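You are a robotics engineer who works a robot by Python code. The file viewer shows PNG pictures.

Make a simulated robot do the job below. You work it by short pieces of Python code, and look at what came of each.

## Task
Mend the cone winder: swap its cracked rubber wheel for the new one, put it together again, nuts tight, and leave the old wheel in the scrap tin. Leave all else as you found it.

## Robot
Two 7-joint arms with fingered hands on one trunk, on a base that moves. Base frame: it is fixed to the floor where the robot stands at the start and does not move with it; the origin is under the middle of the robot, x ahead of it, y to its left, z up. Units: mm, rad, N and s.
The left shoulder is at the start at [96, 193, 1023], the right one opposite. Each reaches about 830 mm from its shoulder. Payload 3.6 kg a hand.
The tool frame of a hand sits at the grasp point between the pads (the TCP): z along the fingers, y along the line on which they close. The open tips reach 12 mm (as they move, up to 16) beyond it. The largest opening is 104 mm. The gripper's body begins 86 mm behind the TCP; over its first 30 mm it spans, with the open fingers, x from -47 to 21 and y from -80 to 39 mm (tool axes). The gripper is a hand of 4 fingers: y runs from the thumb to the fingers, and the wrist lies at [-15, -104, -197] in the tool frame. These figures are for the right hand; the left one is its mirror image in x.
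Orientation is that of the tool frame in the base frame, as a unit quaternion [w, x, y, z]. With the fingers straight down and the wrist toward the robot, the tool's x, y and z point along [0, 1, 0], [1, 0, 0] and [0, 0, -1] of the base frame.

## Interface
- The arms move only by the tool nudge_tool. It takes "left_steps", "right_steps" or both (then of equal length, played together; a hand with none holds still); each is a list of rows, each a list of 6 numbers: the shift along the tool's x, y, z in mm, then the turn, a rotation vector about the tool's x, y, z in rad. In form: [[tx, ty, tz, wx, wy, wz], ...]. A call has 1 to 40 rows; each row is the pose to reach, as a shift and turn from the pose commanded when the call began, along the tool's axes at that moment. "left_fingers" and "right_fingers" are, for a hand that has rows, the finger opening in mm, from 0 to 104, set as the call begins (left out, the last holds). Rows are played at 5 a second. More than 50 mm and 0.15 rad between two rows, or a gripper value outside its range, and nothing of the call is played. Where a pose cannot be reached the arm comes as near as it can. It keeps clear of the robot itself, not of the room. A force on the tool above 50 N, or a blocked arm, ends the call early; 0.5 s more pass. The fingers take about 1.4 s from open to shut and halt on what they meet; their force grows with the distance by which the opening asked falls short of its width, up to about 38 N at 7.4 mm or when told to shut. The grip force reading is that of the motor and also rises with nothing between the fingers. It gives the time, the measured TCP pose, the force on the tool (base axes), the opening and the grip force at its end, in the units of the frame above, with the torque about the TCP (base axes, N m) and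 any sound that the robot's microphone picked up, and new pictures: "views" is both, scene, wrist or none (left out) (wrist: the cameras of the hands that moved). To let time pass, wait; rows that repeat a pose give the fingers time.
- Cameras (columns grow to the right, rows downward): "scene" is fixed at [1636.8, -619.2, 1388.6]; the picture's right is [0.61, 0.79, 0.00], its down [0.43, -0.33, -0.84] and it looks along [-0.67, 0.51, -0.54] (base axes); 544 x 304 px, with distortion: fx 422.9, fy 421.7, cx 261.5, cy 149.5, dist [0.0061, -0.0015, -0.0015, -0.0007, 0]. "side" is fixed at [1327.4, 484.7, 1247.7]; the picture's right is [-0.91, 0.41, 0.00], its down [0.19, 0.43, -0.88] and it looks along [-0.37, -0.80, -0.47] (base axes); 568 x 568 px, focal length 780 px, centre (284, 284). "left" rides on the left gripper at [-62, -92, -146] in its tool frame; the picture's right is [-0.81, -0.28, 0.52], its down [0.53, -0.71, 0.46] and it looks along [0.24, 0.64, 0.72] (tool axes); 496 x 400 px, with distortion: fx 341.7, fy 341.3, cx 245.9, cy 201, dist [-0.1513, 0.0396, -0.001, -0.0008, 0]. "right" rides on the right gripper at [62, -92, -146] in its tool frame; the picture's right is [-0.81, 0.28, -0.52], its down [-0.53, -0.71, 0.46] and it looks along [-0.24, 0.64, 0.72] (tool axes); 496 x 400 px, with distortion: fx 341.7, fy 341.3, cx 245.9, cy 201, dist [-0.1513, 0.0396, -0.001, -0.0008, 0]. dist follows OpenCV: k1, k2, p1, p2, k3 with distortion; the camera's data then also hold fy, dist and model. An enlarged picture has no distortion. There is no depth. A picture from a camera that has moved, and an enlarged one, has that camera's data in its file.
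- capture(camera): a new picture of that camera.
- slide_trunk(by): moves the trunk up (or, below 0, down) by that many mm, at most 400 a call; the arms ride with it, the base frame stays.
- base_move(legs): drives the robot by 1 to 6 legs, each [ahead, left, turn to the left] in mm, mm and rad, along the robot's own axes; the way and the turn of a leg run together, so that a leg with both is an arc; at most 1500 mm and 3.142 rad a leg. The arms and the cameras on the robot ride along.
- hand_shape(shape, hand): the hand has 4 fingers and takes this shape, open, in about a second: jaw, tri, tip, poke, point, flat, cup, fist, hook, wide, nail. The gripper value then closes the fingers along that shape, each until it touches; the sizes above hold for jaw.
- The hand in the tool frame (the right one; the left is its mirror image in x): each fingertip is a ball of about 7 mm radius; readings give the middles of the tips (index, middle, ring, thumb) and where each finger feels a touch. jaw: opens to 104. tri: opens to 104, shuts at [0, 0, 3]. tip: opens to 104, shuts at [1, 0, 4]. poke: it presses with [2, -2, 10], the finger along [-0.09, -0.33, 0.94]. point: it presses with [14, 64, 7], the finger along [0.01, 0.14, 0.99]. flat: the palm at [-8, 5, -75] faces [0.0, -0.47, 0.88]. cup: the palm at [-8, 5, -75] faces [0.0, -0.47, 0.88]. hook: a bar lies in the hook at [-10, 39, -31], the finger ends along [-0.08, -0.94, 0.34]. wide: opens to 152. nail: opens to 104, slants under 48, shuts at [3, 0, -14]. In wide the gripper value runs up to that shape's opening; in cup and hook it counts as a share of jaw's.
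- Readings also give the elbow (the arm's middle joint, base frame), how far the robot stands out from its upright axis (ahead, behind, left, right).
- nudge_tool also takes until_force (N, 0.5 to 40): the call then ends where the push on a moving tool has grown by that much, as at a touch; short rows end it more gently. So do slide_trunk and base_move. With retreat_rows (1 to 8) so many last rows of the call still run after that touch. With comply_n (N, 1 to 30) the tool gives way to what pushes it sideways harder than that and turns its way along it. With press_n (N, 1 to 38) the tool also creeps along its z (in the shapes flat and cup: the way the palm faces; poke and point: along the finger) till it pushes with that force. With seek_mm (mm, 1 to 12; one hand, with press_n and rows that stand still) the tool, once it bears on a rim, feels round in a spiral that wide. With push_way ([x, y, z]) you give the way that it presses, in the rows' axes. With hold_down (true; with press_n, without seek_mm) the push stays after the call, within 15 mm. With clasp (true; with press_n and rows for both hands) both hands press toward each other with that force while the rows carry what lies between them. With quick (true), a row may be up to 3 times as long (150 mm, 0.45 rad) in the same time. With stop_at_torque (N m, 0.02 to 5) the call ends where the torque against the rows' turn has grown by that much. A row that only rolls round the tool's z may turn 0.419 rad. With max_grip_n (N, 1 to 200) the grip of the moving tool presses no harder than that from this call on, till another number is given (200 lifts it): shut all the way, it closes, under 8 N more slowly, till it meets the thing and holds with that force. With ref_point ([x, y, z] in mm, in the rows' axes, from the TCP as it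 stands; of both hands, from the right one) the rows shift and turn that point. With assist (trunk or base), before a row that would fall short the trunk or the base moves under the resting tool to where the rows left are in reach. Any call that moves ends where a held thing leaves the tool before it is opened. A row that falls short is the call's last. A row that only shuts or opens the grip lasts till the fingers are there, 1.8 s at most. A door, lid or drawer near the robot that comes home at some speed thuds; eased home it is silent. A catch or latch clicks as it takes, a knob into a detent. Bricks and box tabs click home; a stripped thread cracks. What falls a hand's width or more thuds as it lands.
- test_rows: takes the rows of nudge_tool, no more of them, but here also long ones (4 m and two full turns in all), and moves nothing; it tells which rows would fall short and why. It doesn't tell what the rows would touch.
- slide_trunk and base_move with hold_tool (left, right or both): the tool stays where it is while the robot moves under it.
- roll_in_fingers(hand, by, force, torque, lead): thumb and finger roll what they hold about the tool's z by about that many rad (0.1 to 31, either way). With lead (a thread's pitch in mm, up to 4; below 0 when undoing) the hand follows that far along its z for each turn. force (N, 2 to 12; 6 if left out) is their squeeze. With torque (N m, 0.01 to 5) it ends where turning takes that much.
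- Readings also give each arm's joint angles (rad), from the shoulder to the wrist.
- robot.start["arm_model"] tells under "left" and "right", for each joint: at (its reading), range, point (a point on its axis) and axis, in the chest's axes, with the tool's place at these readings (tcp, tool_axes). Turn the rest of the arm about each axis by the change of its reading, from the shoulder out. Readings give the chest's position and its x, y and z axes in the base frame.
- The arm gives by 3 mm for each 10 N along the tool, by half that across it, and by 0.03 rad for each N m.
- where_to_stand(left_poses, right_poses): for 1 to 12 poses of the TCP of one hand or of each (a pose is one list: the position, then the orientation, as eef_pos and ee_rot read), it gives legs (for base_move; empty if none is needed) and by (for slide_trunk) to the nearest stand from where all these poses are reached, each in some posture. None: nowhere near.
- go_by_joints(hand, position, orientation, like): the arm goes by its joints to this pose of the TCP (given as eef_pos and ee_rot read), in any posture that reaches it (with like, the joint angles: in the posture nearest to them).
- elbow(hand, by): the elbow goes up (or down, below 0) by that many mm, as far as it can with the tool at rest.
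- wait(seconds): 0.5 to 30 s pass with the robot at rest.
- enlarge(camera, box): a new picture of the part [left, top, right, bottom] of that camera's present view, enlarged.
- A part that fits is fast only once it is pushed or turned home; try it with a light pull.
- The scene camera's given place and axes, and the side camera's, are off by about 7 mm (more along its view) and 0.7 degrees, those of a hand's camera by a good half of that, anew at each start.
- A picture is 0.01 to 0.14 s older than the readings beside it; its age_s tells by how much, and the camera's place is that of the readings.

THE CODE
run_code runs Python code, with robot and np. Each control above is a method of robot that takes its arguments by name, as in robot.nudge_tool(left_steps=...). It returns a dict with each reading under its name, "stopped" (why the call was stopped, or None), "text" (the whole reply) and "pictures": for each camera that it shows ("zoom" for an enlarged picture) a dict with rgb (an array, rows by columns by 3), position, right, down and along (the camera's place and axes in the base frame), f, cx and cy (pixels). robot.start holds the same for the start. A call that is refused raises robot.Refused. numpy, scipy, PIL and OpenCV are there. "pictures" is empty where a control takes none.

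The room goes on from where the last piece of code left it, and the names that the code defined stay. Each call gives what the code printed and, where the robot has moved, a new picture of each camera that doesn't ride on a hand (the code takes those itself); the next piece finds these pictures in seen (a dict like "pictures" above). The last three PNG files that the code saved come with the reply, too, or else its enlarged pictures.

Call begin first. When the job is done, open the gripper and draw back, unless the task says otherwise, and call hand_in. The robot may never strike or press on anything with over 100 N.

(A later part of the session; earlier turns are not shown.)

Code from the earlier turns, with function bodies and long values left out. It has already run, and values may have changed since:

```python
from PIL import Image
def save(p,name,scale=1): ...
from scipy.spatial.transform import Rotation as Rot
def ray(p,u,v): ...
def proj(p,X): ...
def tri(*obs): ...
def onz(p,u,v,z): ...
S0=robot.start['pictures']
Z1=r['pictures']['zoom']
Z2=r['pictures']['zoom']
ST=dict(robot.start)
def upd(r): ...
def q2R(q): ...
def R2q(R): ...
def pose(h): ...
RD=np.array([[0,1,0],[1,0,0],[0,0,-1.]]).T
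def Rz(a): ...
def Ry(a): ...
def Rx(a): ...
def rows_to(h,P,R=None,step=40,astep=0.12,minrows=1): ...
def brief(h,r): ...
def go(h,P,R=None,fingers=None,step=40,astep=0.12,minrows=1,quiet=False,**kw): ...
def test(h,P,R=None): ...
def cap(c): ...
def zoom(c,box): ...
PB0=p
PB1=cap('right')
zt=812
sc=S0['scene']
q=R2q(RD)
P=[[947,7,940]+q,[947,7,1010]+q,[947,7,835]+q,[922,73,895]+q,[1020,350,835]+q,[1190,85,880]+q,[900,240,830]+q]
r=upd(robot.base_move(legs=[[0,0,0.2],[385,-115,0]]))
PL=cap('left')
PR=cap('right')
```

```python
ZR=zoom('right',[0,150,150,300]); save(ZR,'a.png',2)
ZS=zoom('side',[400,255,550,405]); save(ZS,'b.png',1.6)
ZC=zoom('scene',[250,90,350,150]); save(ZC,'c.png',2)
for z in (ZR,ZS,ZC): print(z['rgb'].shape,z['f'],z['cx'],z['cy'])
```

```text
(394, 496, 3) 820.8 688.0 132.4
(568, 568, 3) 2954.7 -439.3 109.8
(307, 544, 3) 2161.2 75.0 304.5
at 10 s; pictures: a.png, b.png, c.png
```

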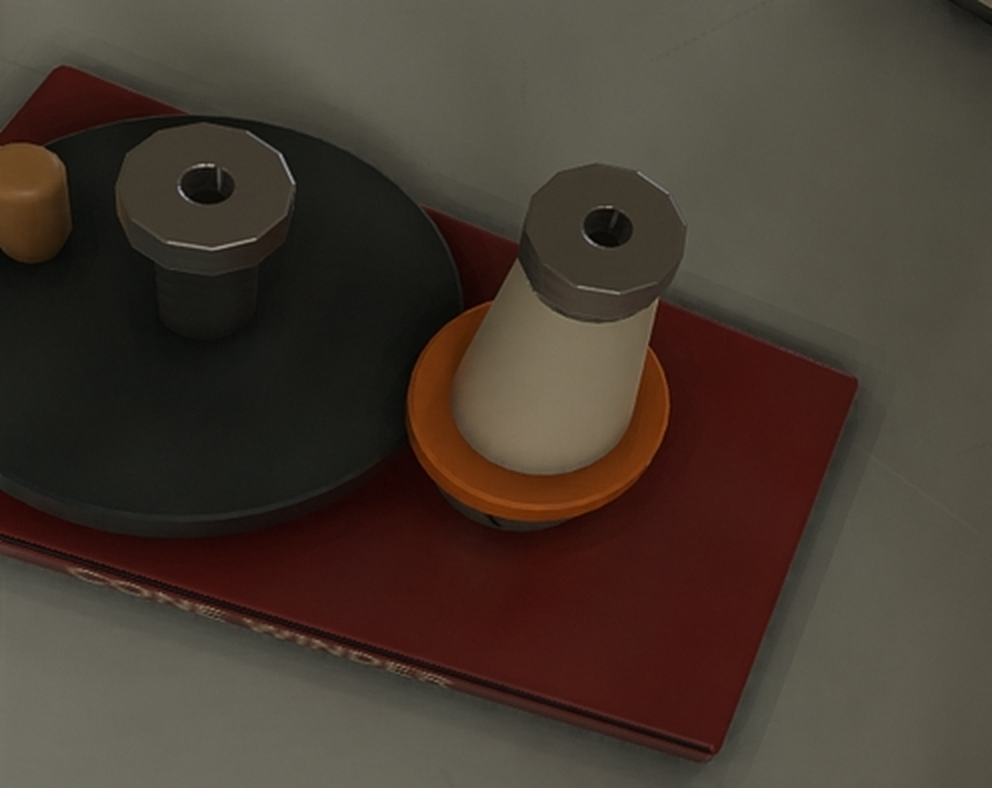

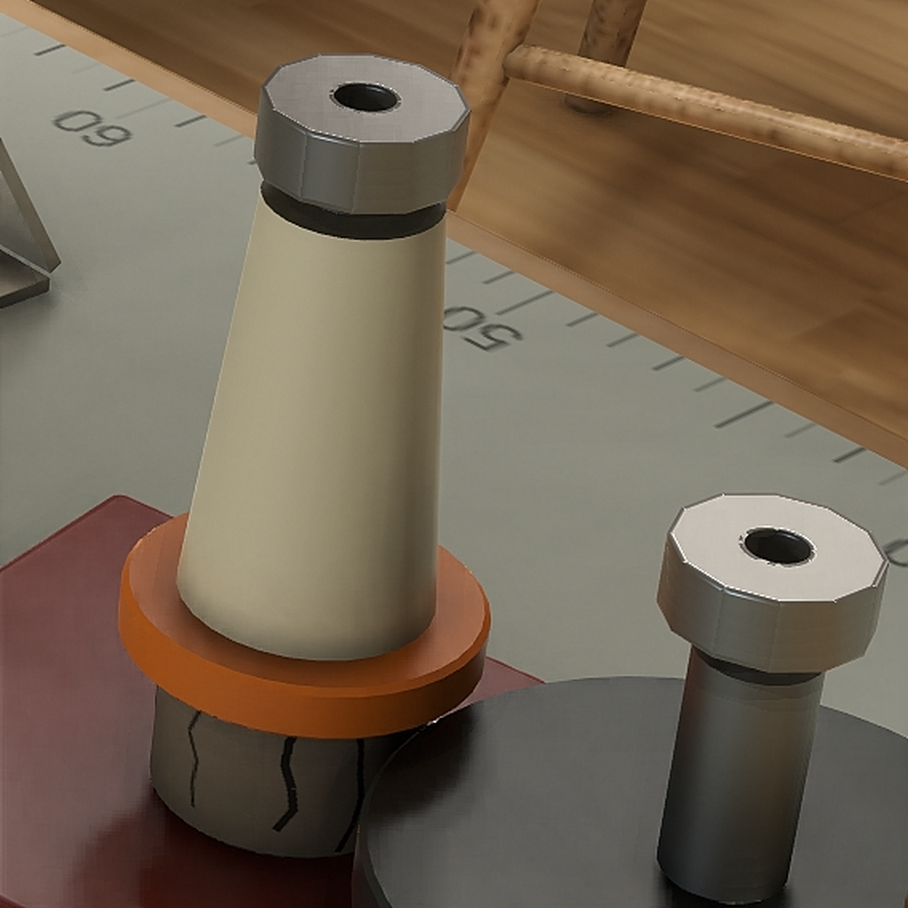

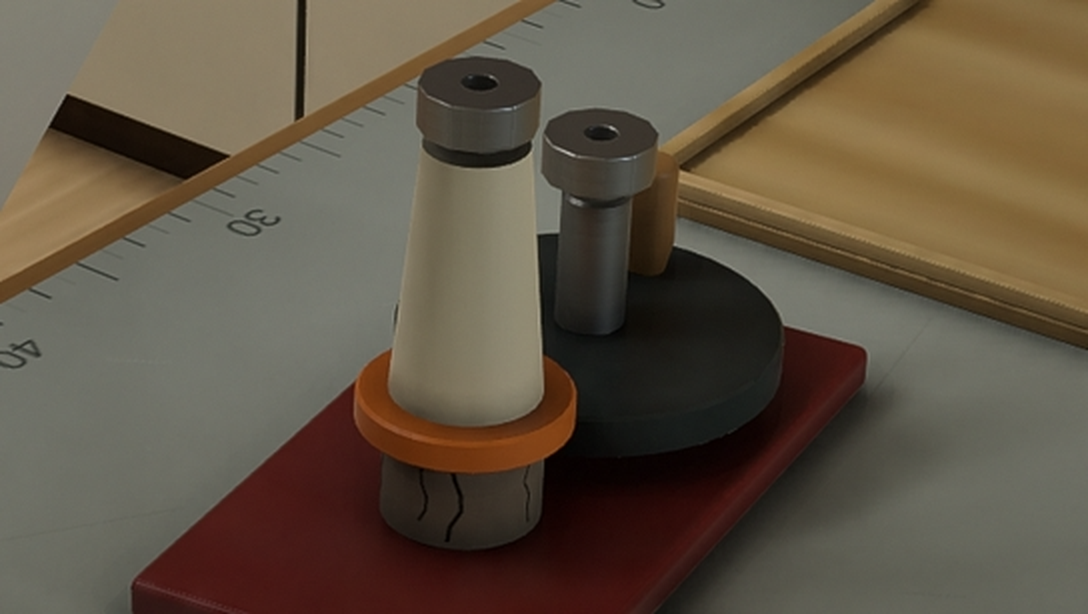

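```python
o1=[(ZR,607/2,227/2),(ZS,365/1.6,97/1.6),(ZC,479/2,82/2)]
o2=[(ZR,207/2,184/2),(ZS,778/1.6,546/1.6),(ZC,601/2,133/2)]
print(tri(*o1),tri(*o2)); print(tri(*o1[:2]),tri(*o2[:2]))
print('base corner',tri((ZR,857/2,380/2),(Z1,428/1.5,388/1.5),(S0['side'],352,381)))
print('base corner',tri((ZR,716/2,745/2),(ZS,119/1.6,496/1.6),(ZC,133/2,584/2)))
print('base corner',tri((ZR,62/2,66/2),(ZC,866/2,349/2)))
print('new wheel',tri((PL,405/1.6,415/1.6),(Z2,428/1.5,157/1.5)))
r=upd(robot.hand_shape(shape='tip',hand='right')); print(r['right_fingertips'],r['right_width'])
RW=Rz(0.35)@RD
r=go('right',[947,7,1010],RW,fingers=50); print(r['text'])
save(zoom('side',[330,0,568,300]),'a.png',1.6); save(zoom('scene',[200,0,360,130]),'b.png',2); save(cap('right'),'c.png',2)
```

```text
(array([948.9,   4. , 942.7]), [4.5, 5.2, 3.0]) (array([922.4,  71. , 898.7]), [3.3, 4.6, 2.8])
(array([946.8,   2.5, 944.2]), [4.4, 4.4]) (array([920.6,  69.7, 900.2]), [3.5, 3.5])
base corner (array([1024.9,  -40.4,  823. ]), [5.5, 4.5, 5.7])
base corner (array([923.6, -80.7, 822.6]), [5.3, 5.7, 3.8])
base corner (array([953.2, 145.6, 821.1]), [1.5, 1.5])
new wheel (array([978.9, 378.2, 843.7]), [0.1, 0.1])
[[0.1, 58.0, 3.4], [-9.4, -4.0, -41.8], [-25.0, -6.5, -51.9], [0.2, -59.7, 1.7]] 98.9
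right pos [ 945.9    6.8 1008. ] z [-0.008 -0.001 -1.   ] y [ 0.94   0.341 -0.008] F [1.2, 0.1, -1.0] M [0.0, 0.0, 0.0] w 47.0 gf 0.1 stop None
clock: 12.4
left_eef_pos: [832.6, 247.1, 1109.6]
left_ee_rot: [0.0, 0.631, 0.776, 0.0]
left_wrist_force: [0.1, -0.1, 0.0]
left_moment: [0.01, -0.02, -0.02]
left_width: 103.9
left_gripper_force: 0.1
left_shape: jaw
left_fingertips: [[-5.8, 57.8, 3.3], [11.0, 58.6, 4.0], [27.4, 59.2, 0.6], [0.2, -58.9, 2.7]]
left_joint angles: [1.909, 0.782, -0.661, 2.086, 1.157, -2.023, 0.939]
left_elbow: [617.4, 420.6, 1108.5]
right_eef_pos: [945.9, 6.8, 1008.0]
right_ee_rot: [-0.003, 0.574, 0.819, -0.003]
right_wrist_force: [1.2, 0.1, -1.0]
right_moment: [0.0, 0.0, 0.0]
right_width: 47.0
right_gripper_force: 0.1
right_shape: tip
right_fingertips: [[0.3, 29.3, 4.9], [-8.4, -3.1, -47.5], [-24.8, -6.9, -55.6], [-0.1, -31.7, 3.2]]
right_joint angles: [2.007, 0.628, -1.199, 1.925, -2.112, 1.592, -2.1]
right_elbow: [802.4, -314.5, 1115.3]
right joints allow a turn about the tool's z of: [2.618, -0.698]
trunk travel left (down, up): [-367.0, 169.0]
robot x, y, heading: [391.6, -36.8, 0.204]
stands out: [601.0, 269.0, 477.0, 424.0]
chest position: [450.7, -23.6, 1141.7]
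chest axes: [[0.8416, 0.1746, -0.5111], [-0.2032, 0.9791, -0.0001], [0.5004, 0.1039, 0.8595]]
at 12 s; pictures: scene, side, a.png, b.png, c.png
```

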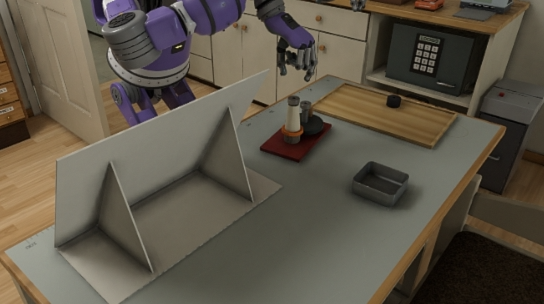

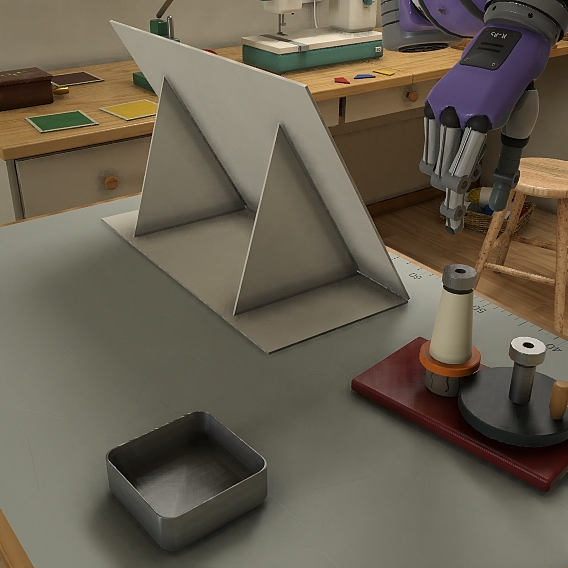

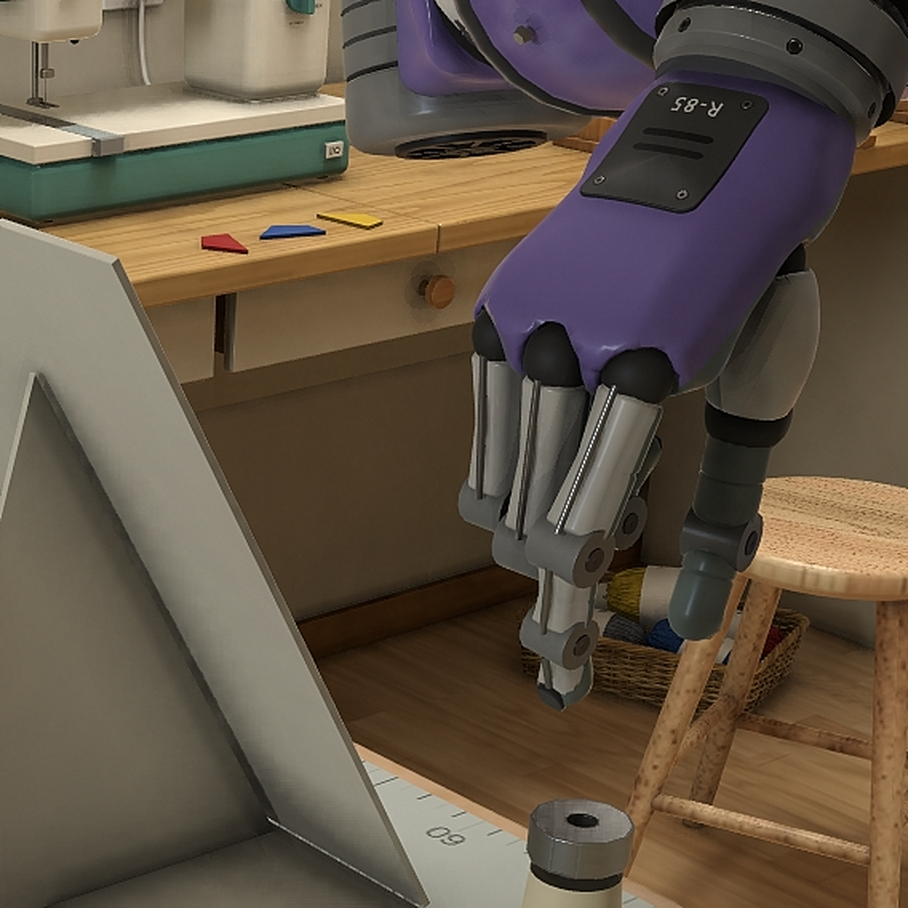

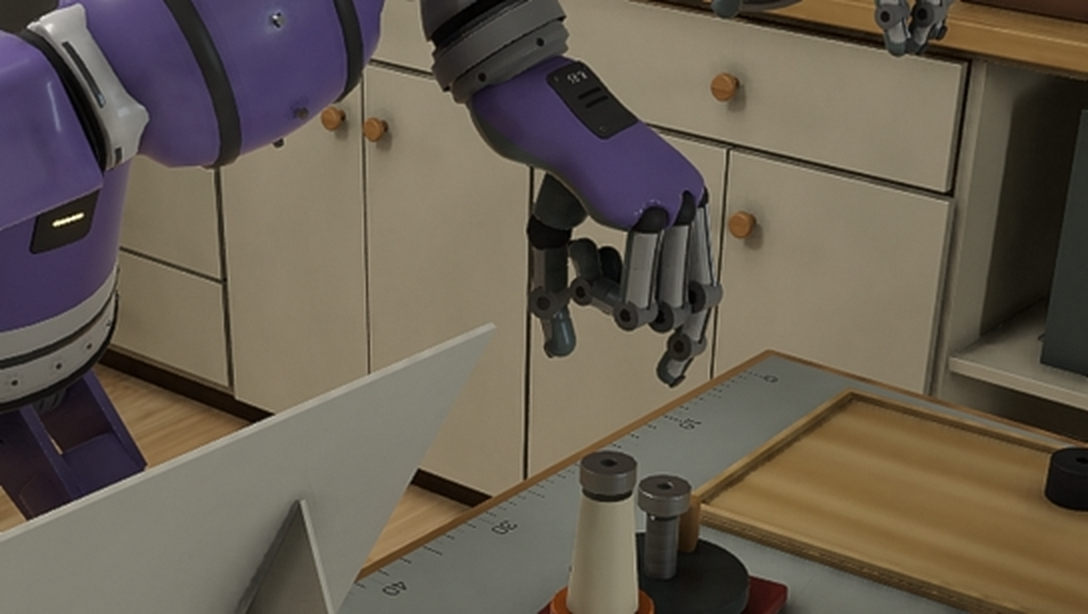

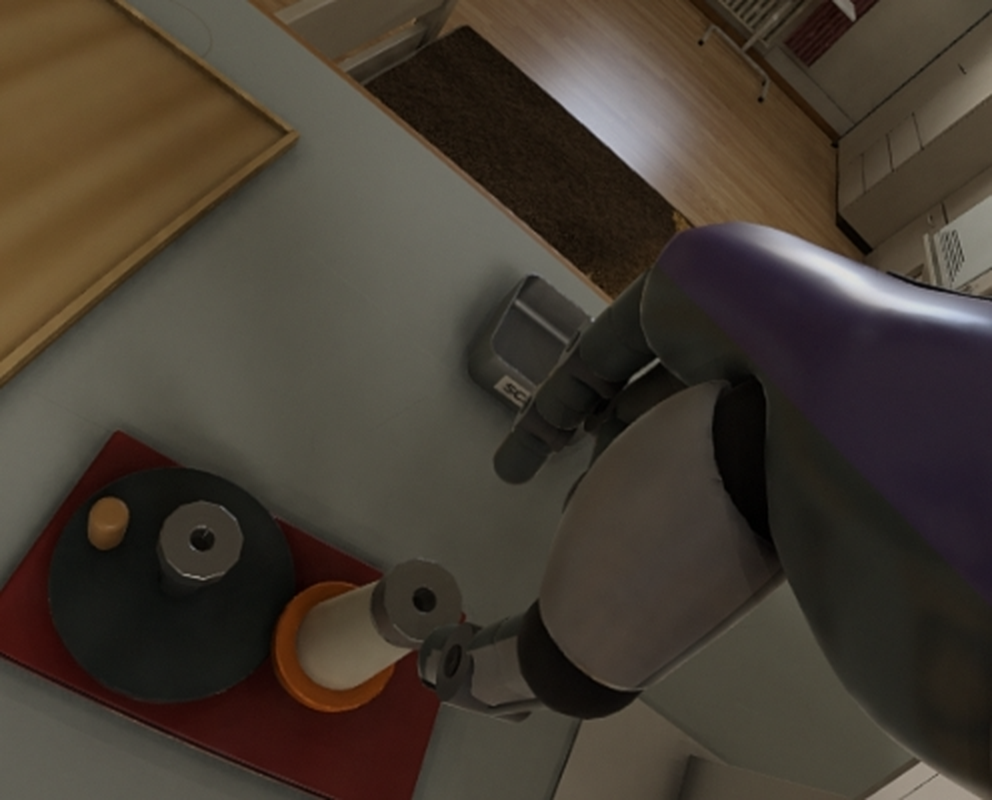

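```python
from PIL import ImageDraw
def tips(h):
    p,R=pose(h); return p+np.array(ST[h+'_fingertips'])@R.T
def zoom_at(c,X,half,p=None):
    p=p or (S0[c] if c in('scene','side') else cap(c))
    u,v=proj(p,X)[0]; H,W=p['rgb'].shape[:2]
    hw=half*W/H
    l=int(np.clip(u-hw,0,W-2*hw)); t=int(np.clip(v-half,0,H-2*half))
    return zoom(c,[l,t,l+int(2*hw),t+int(2*half)])
def draw(p,name,scale=1.5,pts=(),balls=(),circles=(),grid=False):
    im=Image.fromarray(np.asarray(p['rgb']).astype(np.uint8))
    im=im.resize((int(im.width*scale),int(im.height*scale)),Image.LANCZOS); d=ImageDraw.Draw(im)
    for X in pts:
        u,v=proj(p,X)[0]*scale; d.line([u-6,v,u+6,v],fill='red'); d.line([u,v-6,u,v+6],fill='red')
    for X,r in balls:
        u,v=proj(p,X)[0]*scale; rr=r*p['f']/((np.array(X)-p['position'])@p['along'])*scale
        d.ellipse([u-rr,v-rr,u+rr,v+rr],outline='lime')
    for X,r in circles:
        a=np.linspace(0,2*np.pi,49); q=proj(p,np.array(X)+r*np.c_[np.cos(a),np.sin(a),0*a])*scale
        d.line([tuple(x) for x in q],fill='cyan')
    if name: im.save(name)
    return im
r=upd(robot.wait(seconds=0.5))
T=tips('right'); print(T.round(1))
A1=zoom_at('side',[946,7,985],75); A2=zoom_at('scene',[946,7,975],28); A3=zoom('right',[60,190,300,380])
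for z,n,s in((A1,'a.png',1.6),(A2,'b.png',2),(A3,'c.png',2)): draw(z,n,s,balls=[(T[0],7),(T[3],7)],pts=[[947,4,943]])
```

```text
[[ 976.2   17.3 1004.4]
 [ 945.9   -2.4 1056. ]
 [ 947.9  -18.7 1063.3]
 [ 915.2   -5.6 1005.8]]
at 13 s; pictures: scene, side, a.png, b.png, c.png
```

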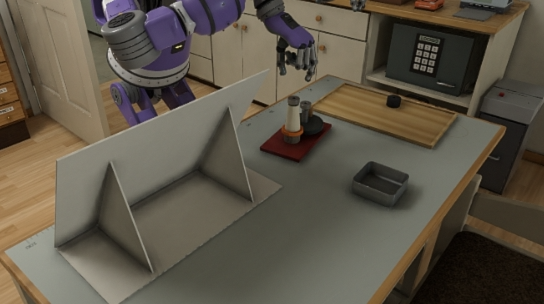

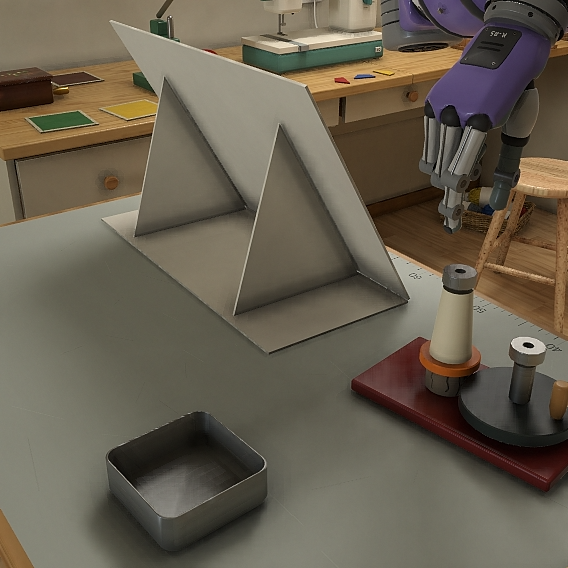

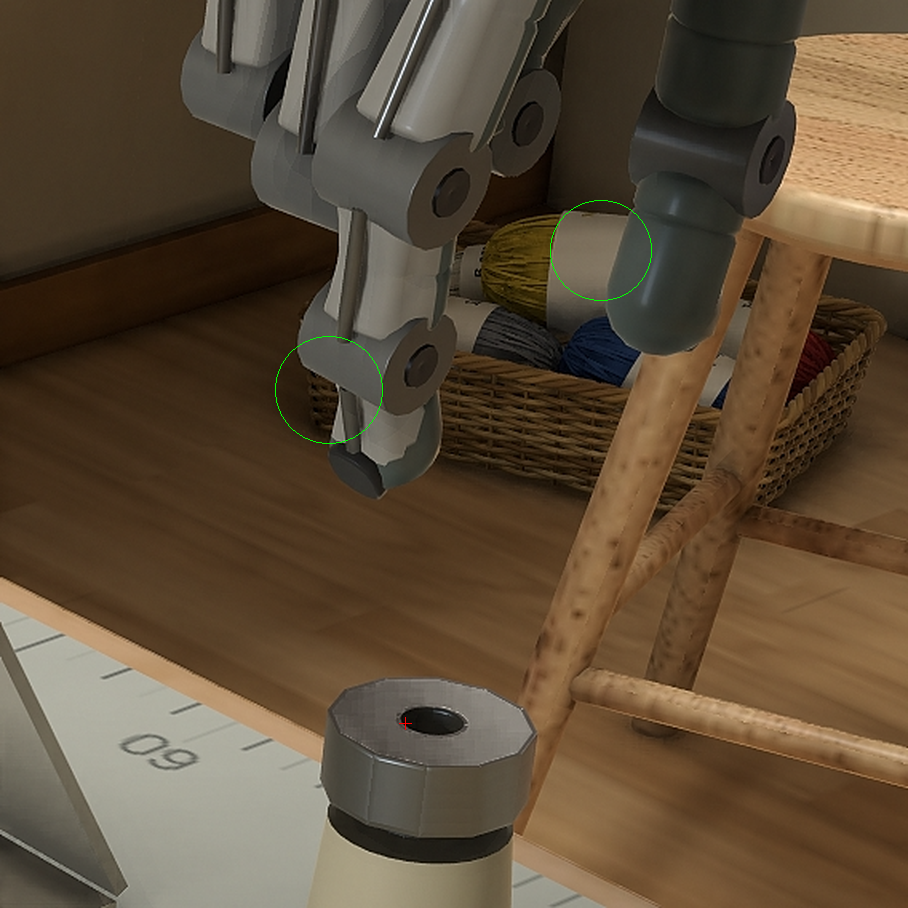

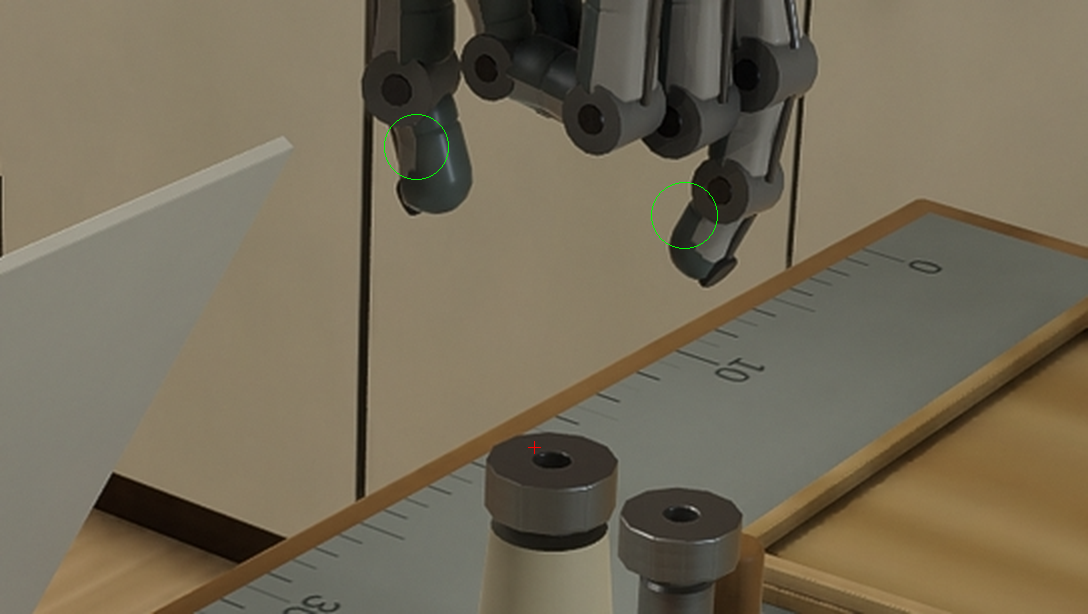

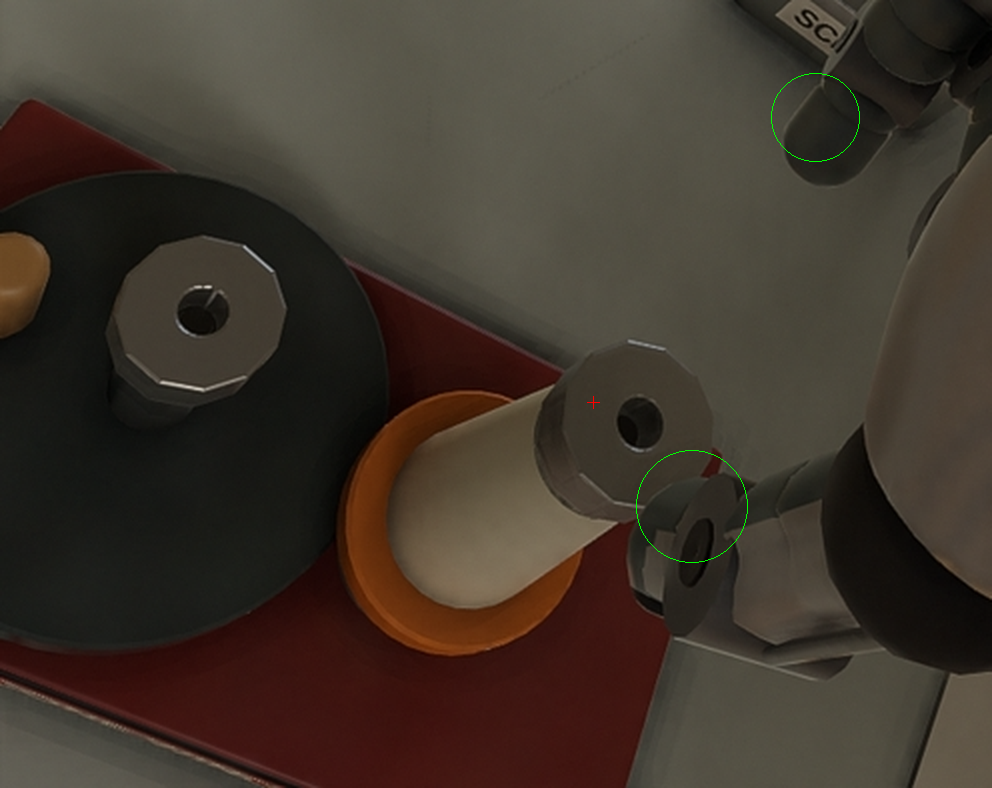

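```python
from scipy.optimize import least_squares
CAM={'scene':np.zeros(6),'side':np.zeros(6),'right':np.zeros(6),'left':np.zeros(6)}
def corr(p,c,x=None):
    x=CAM[c] if x is None else x
    M=np.c_[p['right'],p['down'],p['along']]
    U,_,Vt=np.linalg.svd(M); M=U@Vt
    q=dict(p); M2=M@Rot.from_rotvec(x[3:]).as_matrix()
    q['position']=np.array(p['position'])+M@x[:3]; q['right'],q['down'],q['along']=M2.T
    return q
OBS=[]
def ob(c,p,s,pt,u,v,sig=1.0): OBS.append((c,p,pt,u/s,v/s,sig))
T1=T.copy()
ob('side',A1,1.6,T1[3],662,303,1.5); ob('side',A1,1.6,T1[0],388,440,2.5); ob('side',A1,1.6,'n1',434,720)
ob('scene',A2,2,T1[3],439,181); ob('scene',A2,2,T1[0],702,249,1.5); ob('scene',A2,2,'n1',552,459); ob('scene',A2,2,'n2',682,514)
ob('right',A3,2,T1[0],828,141,1.5); ob('right',A3,2,T1[3],690,533,4); ob('right',A3,2,'n1',640,423); ob('right',A3,2,'n2',203,310); ob('right',A3,2,'b3',30,100,1.5); ob('right',A3,2,'b1',719,452,2)
ob('right',ZR,2,'n1',607,227); ob('right',ZR,2,'n2',207,184); ob('side',ZS,1.6,'n2',778,546)
ob('right',ZR,2,'b1',857,380,1.5); ob('scene',Z1,1.5,'b1',428,388,1.5); ob('side',S0['side'],1,'b1',352,380,1)
ob('right',ZR,2,'b2',716,745,1.5); ob('side',ZS,1.6,'b2',119,496,2); ob('scene',ZC,2,'b2',133,584,1.5)
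ob('right',ZR,2,'b3',62,66,1.5); ob('scene',ZC,2,'b3',866,349,1.5)
PTS={'n1':[947,4,943],'n2':[922,71,899],'b1':[1025,-40,823],'b2':[924,-80,823],'b3':[953,145,822]}
def ba():
    names=list(PTS); cs=list(CAM)
    def f(x):
        res=[]
        for c,p,pt,u,v,s in OBS:
            X=x[24+3*names.index(pt):][:3] if isinstance(pt,str) else pt
            res+=list((proj(corr(p,c,x[6*cs.index(c):][:6]),X)[0]-[u,v])/s)
        for i,c in enumerate(cs):
            k=1 if c in('scene','side') else .55
            res+=list(x[6*i:6*i+3]/(6*k))+list(x[6*i+3:6*i+6]/(0.009*k))
        return np.array(res)
    x0=np.r_[np.concatenate([CAM[c] for c in cs]),np.concatenate([PTS[n] for n in names])].astype(float)
    s=least_squares(f,x0,x_scale=np.r_[np.tile([1,1,1,.001,.001,.001],4),np.ones(3*len(names))])
    cov=np.sqrt(np.diag(np.linalg.inv(s.jac.T@s.jac)))
    for i,c in enumerate(cs): CAM[c]=s.x[6*i:6*i+6]; print(c,CAM[c].round(4))
    for i,n in enumerate(names): PTS[n]=s.x[24+3*i:27+3*i]; print(n,PTS[n].round(1),cov[24+3*i:27+3*i].round(2))
    print(s.fun[:2*len(OBS)].round(1))
ba()
```

```text
scene [ 6.6950e-01 -2.2973e+00 -9.3620e-01  4.6000e-03 -5.3000e-03 -2.0000e-04]
side [-2.4997 -1.9401 -1.9322  0.0051 -0.008  -0.0105]
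right [-1.0265e+00 -2.8243e+00  3.8513e+00  1.6000e-03 -1.5000e-03 -3.1000e-03]
left [-0. -0.  0. -0.  0. -0.]
n1 [9.497e+02 1.000e-01 9.502e+02] [0.39 0.39 0.39]
n2 [923.1  66.  906.7] [0.49 0.47 0.6 ]
b1 [1025.5  -43.   830.5] [0.91 0.9  1.1 ]
b2 [925.7 -83.3 831. ] [0.86 0.84 0.99]
b3 [950.7 140.6 831.2] [0.73 0.82 1.33]
[-0.6 -0.  -0.   0.1  0.2 -0.1 -0.6 -0.3  1.1 -0.1 -0.1  0.2 -0.1 -0.1
 -1.2 -0.5  1.1  1.2 -0.1 -0.3  0.5  0.   0.2 -0.2  0.2  0.1  0.3  0.2
 -0.   0.1  0.3  0.1 -0.2 -0.7 -0.8  0.3  0.1  0.1 -0.1  1.  -0.3 -0.2
  1.  -0.  -0.2 -0.2 -0.4  0.3]
at 13 s; pictures: none, as the robot has not moved
```

```python
np.set_printoptions(suppress=True,precision=3)
def fitcirc(p,pts,cxy=None,z=None,x0=None):
    # fit r and (z | xy) of a horizontal circle to rim pixels
    def f(x):
        c=np.r_[cxy,x[1]] if cxy is not None else np.r_[x[1],x[2],z]
        out=[]
        for u,v in pts:
            o,d=ray(p,u,v); X=o+d*(c[2]-o[2])/d[2]; out.append(np.linalg.norm(X[:2]-c[:2])-x[0])
        return out
    s=least_squares(f,x0); return s.x.round(1),s.fun.round(1)
N1=PTS['n1'][:2].copy(); N2=PTS['n2'][:2].copy()
zs=corr(ZS,'side'); zc=corr(ZC,'scene')
P=lambda L,s:[(u/s,v/s) for u,v in L]
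print('nut top',fitcirc(zs,P([(260,88),(305,131),(362,143),(420,139),(470,110),(440,72),(330,55)],1.6),N1,x0=[14,950]))
print('nut bot',fitcirc(zs,P([(255,160),(300,201),(357,213),(414,210),(462,182)],1.6),N1,x0=[14,940]))
print('cone top/black',fitcirc(zs,P([(262,195),(300,228),(365,240),(420,232),(445,212)],1.6),N1,x0=[14,935]))
print('cone bot',fitcirc(zs,P([(177,585),(220,637),(325,661),(400,645),(436,605)],1.6),N1,x0=[18,870]))
print('or top',fitcirc(zs,P([(124,570),(170,657),(330,696),(440,675),(490,620),(185,514),(445,548)],1.6),N1,x0=[25,870]))
print('or bot',fitcirc(zs,P([(119,625),(170,696),(330,738),(430,721),(483,670)],1.6),N1,x0=[25,862]))
print('wheel bot',fitcirc(zs,P([(150,775),(190,827),(300,857),(350,852)],1.6),N1,x0=[20,832]))
print('wheel bot',fitcirc(zc,P([(379,510),(410,539),(460,549),(520,537),(543,512)],2),N1,x0=[20,832]))
print('or top',fitcirc(zc,P([(355,400),(400,436),(470,446),(540,432),(577,400),(390,350)],2),N1,x0=[25,870]))
print('disc top',fitcirc(zc,P([(600,423),(700,407),(760,372),(783,325),(740,270),(680,247),(545,234)],2),N2,x0=[50,855]))
print('disc bot',fitcirc(zc,P([(600,457),(700,443),(760,412),(780,375)],2),N2,x0=[50,845]))
print('table z', tri((corr(ZR,'right'),712/2,762/2),(corr(Z1,'scene'),246/1.5,352/1.5)))
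draw(zs,'a.png',1.6,circles=[(np.r_[N1,950.2],14.5),(np.r_[N1,950.2],4),(np.r_[N1,832],20)])
```

```text
nut top (array([ 14.4, 949.9]), array([ 0.6,  0.6,  0. , -0.9, -0.2,  0.3, -0.5]))
nut bot (array([ 14.5, 939. ]), array([ 0.1,  0.4, -0. , -0.4, -0.1]))
cone top/black (array([ 12.9, 933.9]), array([ 0.3,  0.4, -0.1, -0.4, -0.2]))
cone bot (array([ 19. , 867.3]), array([ 0.1,  0.7, -0.1, -0.7,  0. ]))
or top (array([ 27.1, 866.5]), array([-0.1,  1.3, -0.4, -0.8, -0.1, -0.1,  0.3]))
or bot (array([ 27. , 859.2]), array([-0. ,  0.5, -0.2, -0.3, -0. ]))
wheel bot (array([ 20.2, 833.2]), array([-0. ,  0.4, -0.1, -0.3]))
wheel bot (array([ 20.5, 833.9]), array([ 0.2,  0.3, -0. , -0.4, -0.1]))
or top (array([ 27.2, 867. ]), array([ 0.6,  0.9, -0.3, -1. , -0. , -0.2]))
disc top (array([ 50.1, 852.2]), array([ 1.6, -0.3, -1.7, -0.4,  0.8,  0. ,  0. ]))
disc bot (array([ 49.6, 841.3]), array([ 0.1, -0.2,  0.1, -0. ]))
table z (array([926.4, -85. , 818.9]), [0.0, 0.0])
at 13 s; pictures: a.png
```

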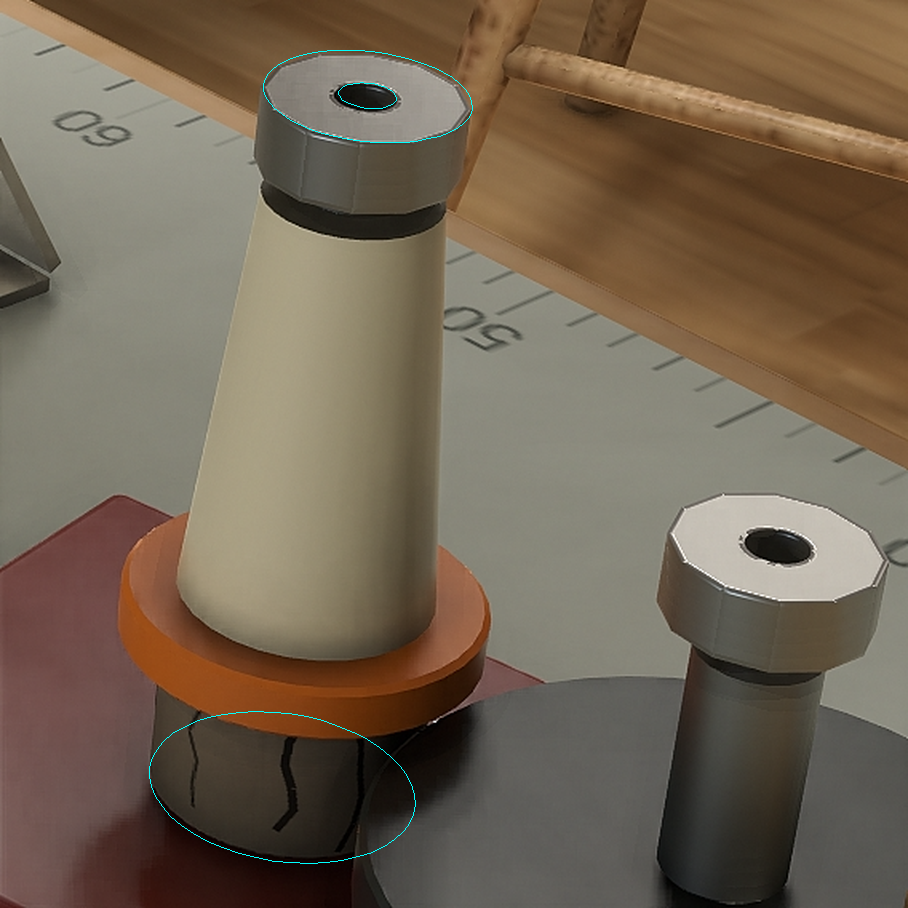

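```python
def wrist(h):
    p,R=pose(h); return (p+R@np.array([-15 if h=='right' else 15,-104,-197.])).round(0)
# nut corners
zr=corr(A3,'right')
for u,v in [(627,341),(667,347),(700,378),(712,420),(580,485),(609,508),(564,406)]:
    X=onz(zr,u/2,v/2,950); d=X[:2]-N1; print(round(np.hypot(*d),1),round(np.degrees(np.arctan2(d[1],d[0]))%30,1))
test('right',[840,-140,1010],Rz(0.3)@RD)
r=go('right',[840,-140,1010],Rz(0.3)@RD)
r=upd(robot.hand_shape(shape='tip',hand='left'))
RL=Rz(-0.3)@RD
test('left',[N1[0],N1[1],1000],RL); test('left',[N1[0],N1[1],948],RL)
```

```text
14.3 22.3
14.9 20.8
15.0 18.9
14.3 19.0
15.4 28.1
15.4 21.8
14.1 6.0
every row is in reach
right fingertips at the last pose, as now bent (base frame): [[871.0, -130.0, 1007.0], [841.0, -149.0, 1058.0], [841.0, -165.0, 1066.0], [809.0, -149.0, 1008.0]]
right pos [ 838.2 -138.5 1010.6] z [ 0.006 -0.002 -1.   ] y [0.954 0.299 0.005] F [0.4, 0.9, 0.8] M [0.04, 0.03, 0.02] w 49.6 gf 0.0 stop None
every row is in reach
left fingertips at the last pose, as now bent (base frame): [[1005.0, -18.0, 998.0], [948.0, 9.0, 1047.0], [950.0, 25.0, 1055.0], [892.0, 17.0, 998.0]]
every row is in reach
left fingertips at the last pose, as now bent (base frame): [[1005.0, -18.0, 946.0], [948.0, 9.0, 995.0], [950.0, 25.0, 1003.0], [892.0, 17.0, 946.0]]
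at 16 s; pictures: scene, side
```

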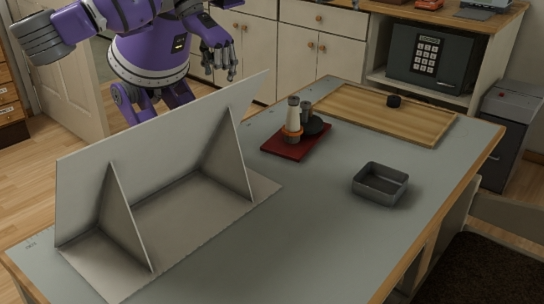

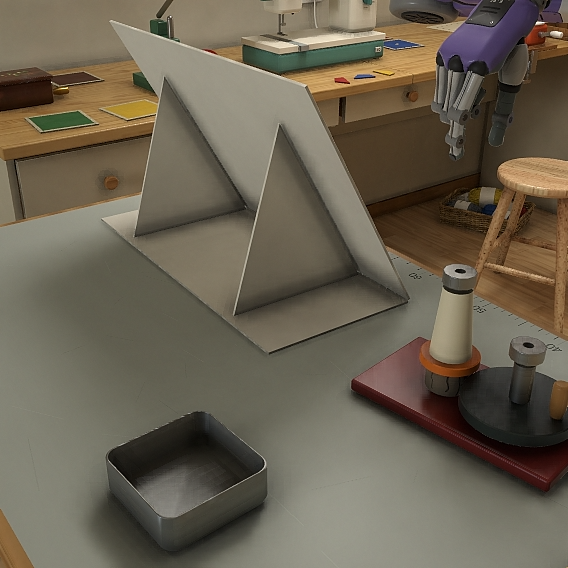

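```python
RL=Rz(-0.436)@RD
r=go('left',[N1[0]-10,N1[1]+30,1040],RL,fingers=46)
r=go('left',[N1[0],N1[1],975],RL,step=25)
def settle(h,P,R,tol=0.4,n=2,**kw):
    for i in range(n):
        p,R0=pose(h)
        if np.linalg.norm(p-P)<tol and np.linalg.norm(Rot.from_matrix(R0.T@R).as_rotvec())<0.004: break
        r=go(h,P,R,quiet=True,**kw)
    p,R0=pose(h); print('settled err',(p-P).round(1),Rot.from_matrix(R@R0.T).as_rotvec().round(3))
settle('left',np.r_[N1,975],RL)
def look(X,h=None,half=45,circles=(),pts=(),cams=('side','scene','left'),tipidx=(0,3)):
    out={}
    balls=[(tips(h)[i],7) for i in tipidx] if h else []
    for c,n in zip(cams,('a.png','b.png','c.png')):
        p=corr(S0[c] if c in('scene','side') else cap(c),c)
        d=(np.array(X)-p['position'])@p['along']; H=p['rgb'].shape[0]
        hp=max(half*p['f']/d,H/12)
        z=corr(zoom_at(c,X,hp,p),c); out[c]=z
        draw(z,n,{'side':1.5,'scene':2}.get(c,2),balls=balls,circles=circles,pts=pts)
    return out
L=look(np.r_[N1,955],'left',circles=[(np.r_[N1,950.2],14.5)]); print(ST['left_fingertips'],ST['left_width'])
```

```text
left pos [ 939.6   31.  1038.1] z [ 0.002  0.001 -1.   ] y [ 0.905 -0.425  0.001] F [-0.2, 0.3, -0.5] M [0.01, 0.02, 0.01] w 46.1 gf 0.0 stop None
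left pos [949.2  -1.5 975.2] z [-0.001  0.002 -1.   ] y [ 0.909 -0.417 -0.002] F [-0.4, -0.1, -0.3] M [0.04, 0.0, 0.04] w 46.4 gf 0.0 stop None
settled err [-1.   0.7  0.5] [ 0.006 -0.006  0.003]
[[0.3, 29.0, 4.1], [9.2, -3.5, -47.3], [25.3, -6.4, -54.9], [0.3, -31.0, 3.2]] 46.4
at 22 s; pictures: scene, side, a.png, b.png, c.png
```

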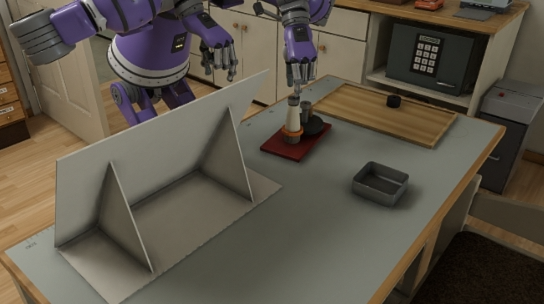

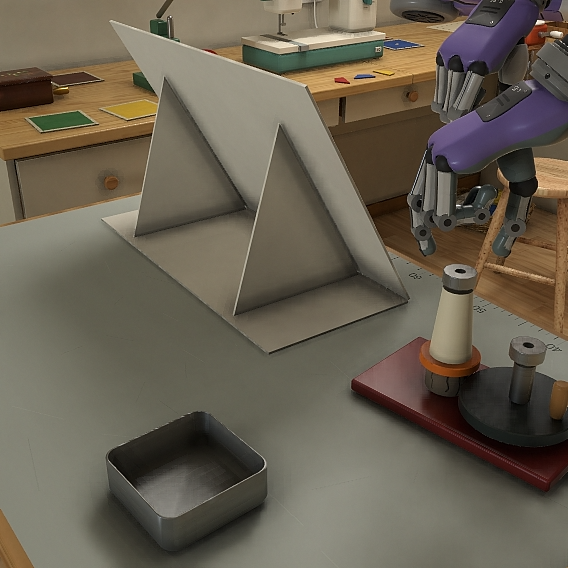

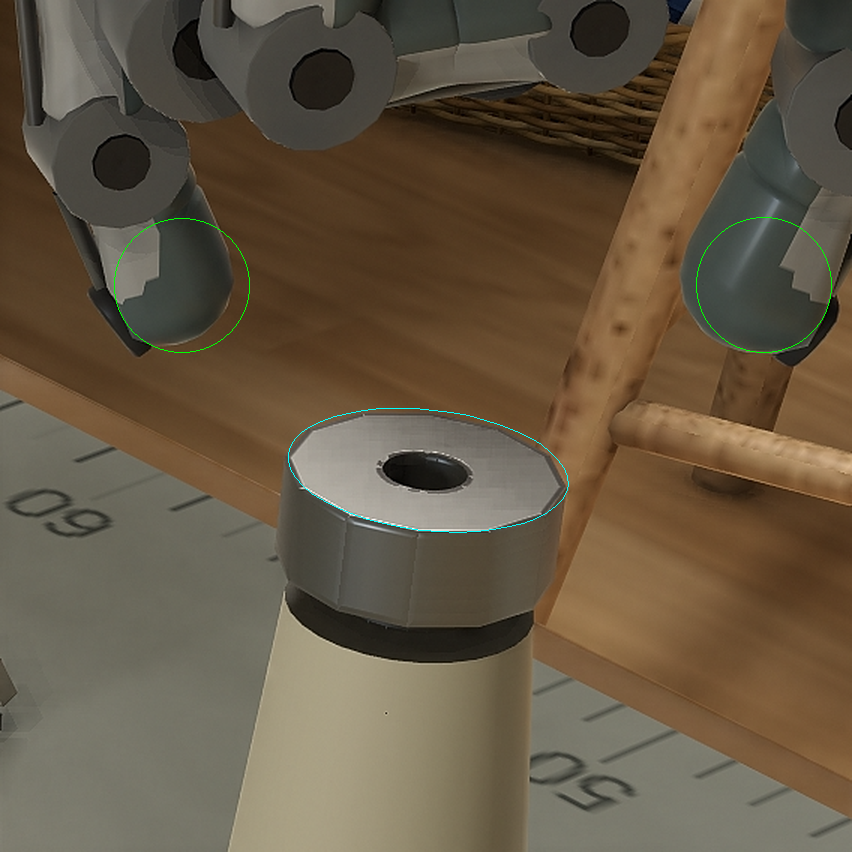

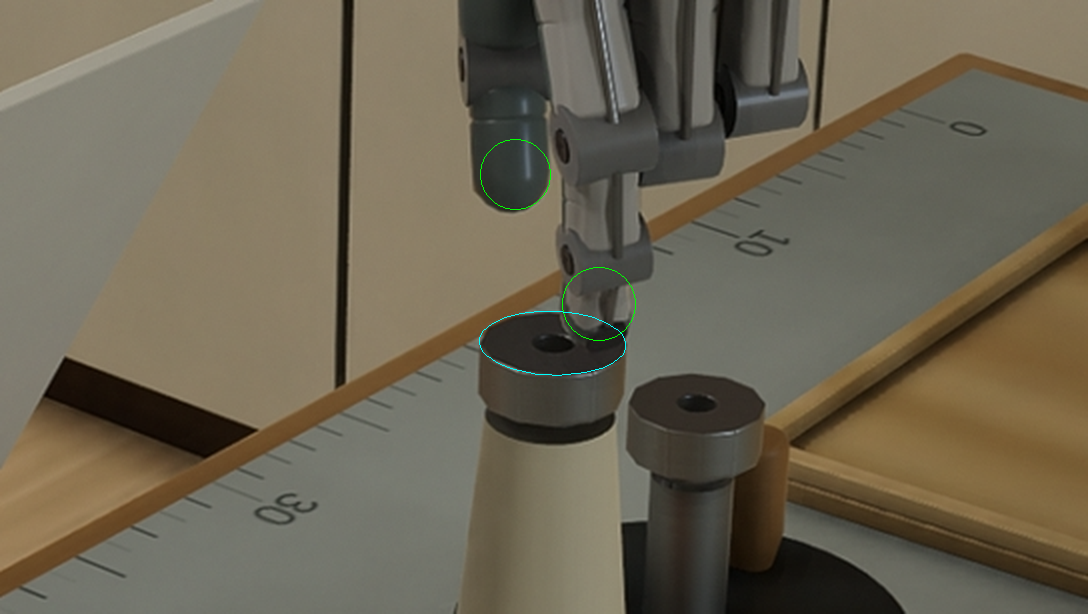

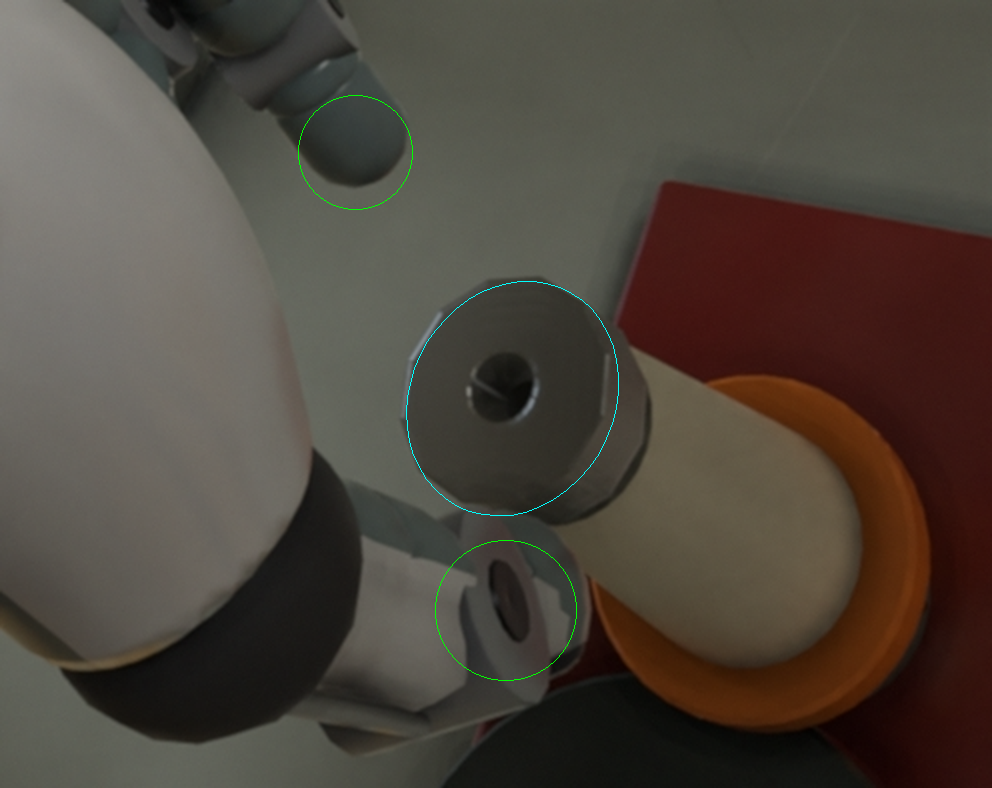

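```python
def rel(h,d,w=(0,0,0),n=None,fingers=None,step=20,quiet=False,hold=0,**kw):
    p,R=pose(h); t=R.T@np.array(d,float); ww=R.T@np.array(w,float)
    n=n or int(max(1,np.ceil(np.linalg.norm(t)/step),np.ceil(np.linalg.norm(ww)/0.1)))
    rows=[[float(x) for x in np.r_[t,ww]*(i+1)/n] for i in range(n)]; rows+=[rows[-1]]*hold
    a={h+'_steps':rows}
    if fingers is not None: a[h+'_fingers']=fingers
    r=upd(robot.nudge_tool(**a,**kw))
    if not quiet: brief(h,r); extra(r)
    return r
def extra(r):
    for l in r['text'].split('\n'):
        k=l.split(':')[0]
        if not any(k.endswith(s) for s in('clock','eef_pos','ee_rot','wrist_force','_moment','_width','gripper_force','_shape','_fingertips','joint angles','_elbow','(down, up)','heading','stands out','chest position','chest axes')) and 'joints allow' not in k: print('   >',l)
r=rel('left',[0.5,0,-27],step=7,until_force=4)
r=rel('left',[0,0,0],fingers=0,max_grip_n=6,hold=3)
print(ST['left_fingertips'])
L=look(np.r_[N1,945],'left',circles=[(np.r_[N1,950.2],14.5)])
```

```text
left pos [949.4   0.2 949.3] z [-0.004 -0.005 -1.   ] y [ 0.905 -0.425 -0.002] F [0.3, 0.1, 0.2] M [-0.01, 0.0, 0.0] w 46.4 gf 0.0 stop None
left pos [949.9   0.1 949.6] z [-0.004 -0.005 -1.   ] y [ 0.905 -0.425 -0.002] F [0.8, -0.3, 0.1] M [-0.02, 0.02, 0.0] w 22.5 gf 6.3 stop None
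   > left_mean force: [0.91, -0.28, 0.05]
   > left_touch: [[0.2, 14.1, 4.3], -, -, [0.1, -13.9, 2.9]]
   > right_mean force: [-0.05, -0.16, 0.03]
[[0.0, 18.5, 4.1], [9.3, -3.4, -53.8], [24.3, -7.4, -61.6], [0.4, -19.9, 2.5]]
at 26 s; pictures: scene, side, a.png, b.png, c.png
```

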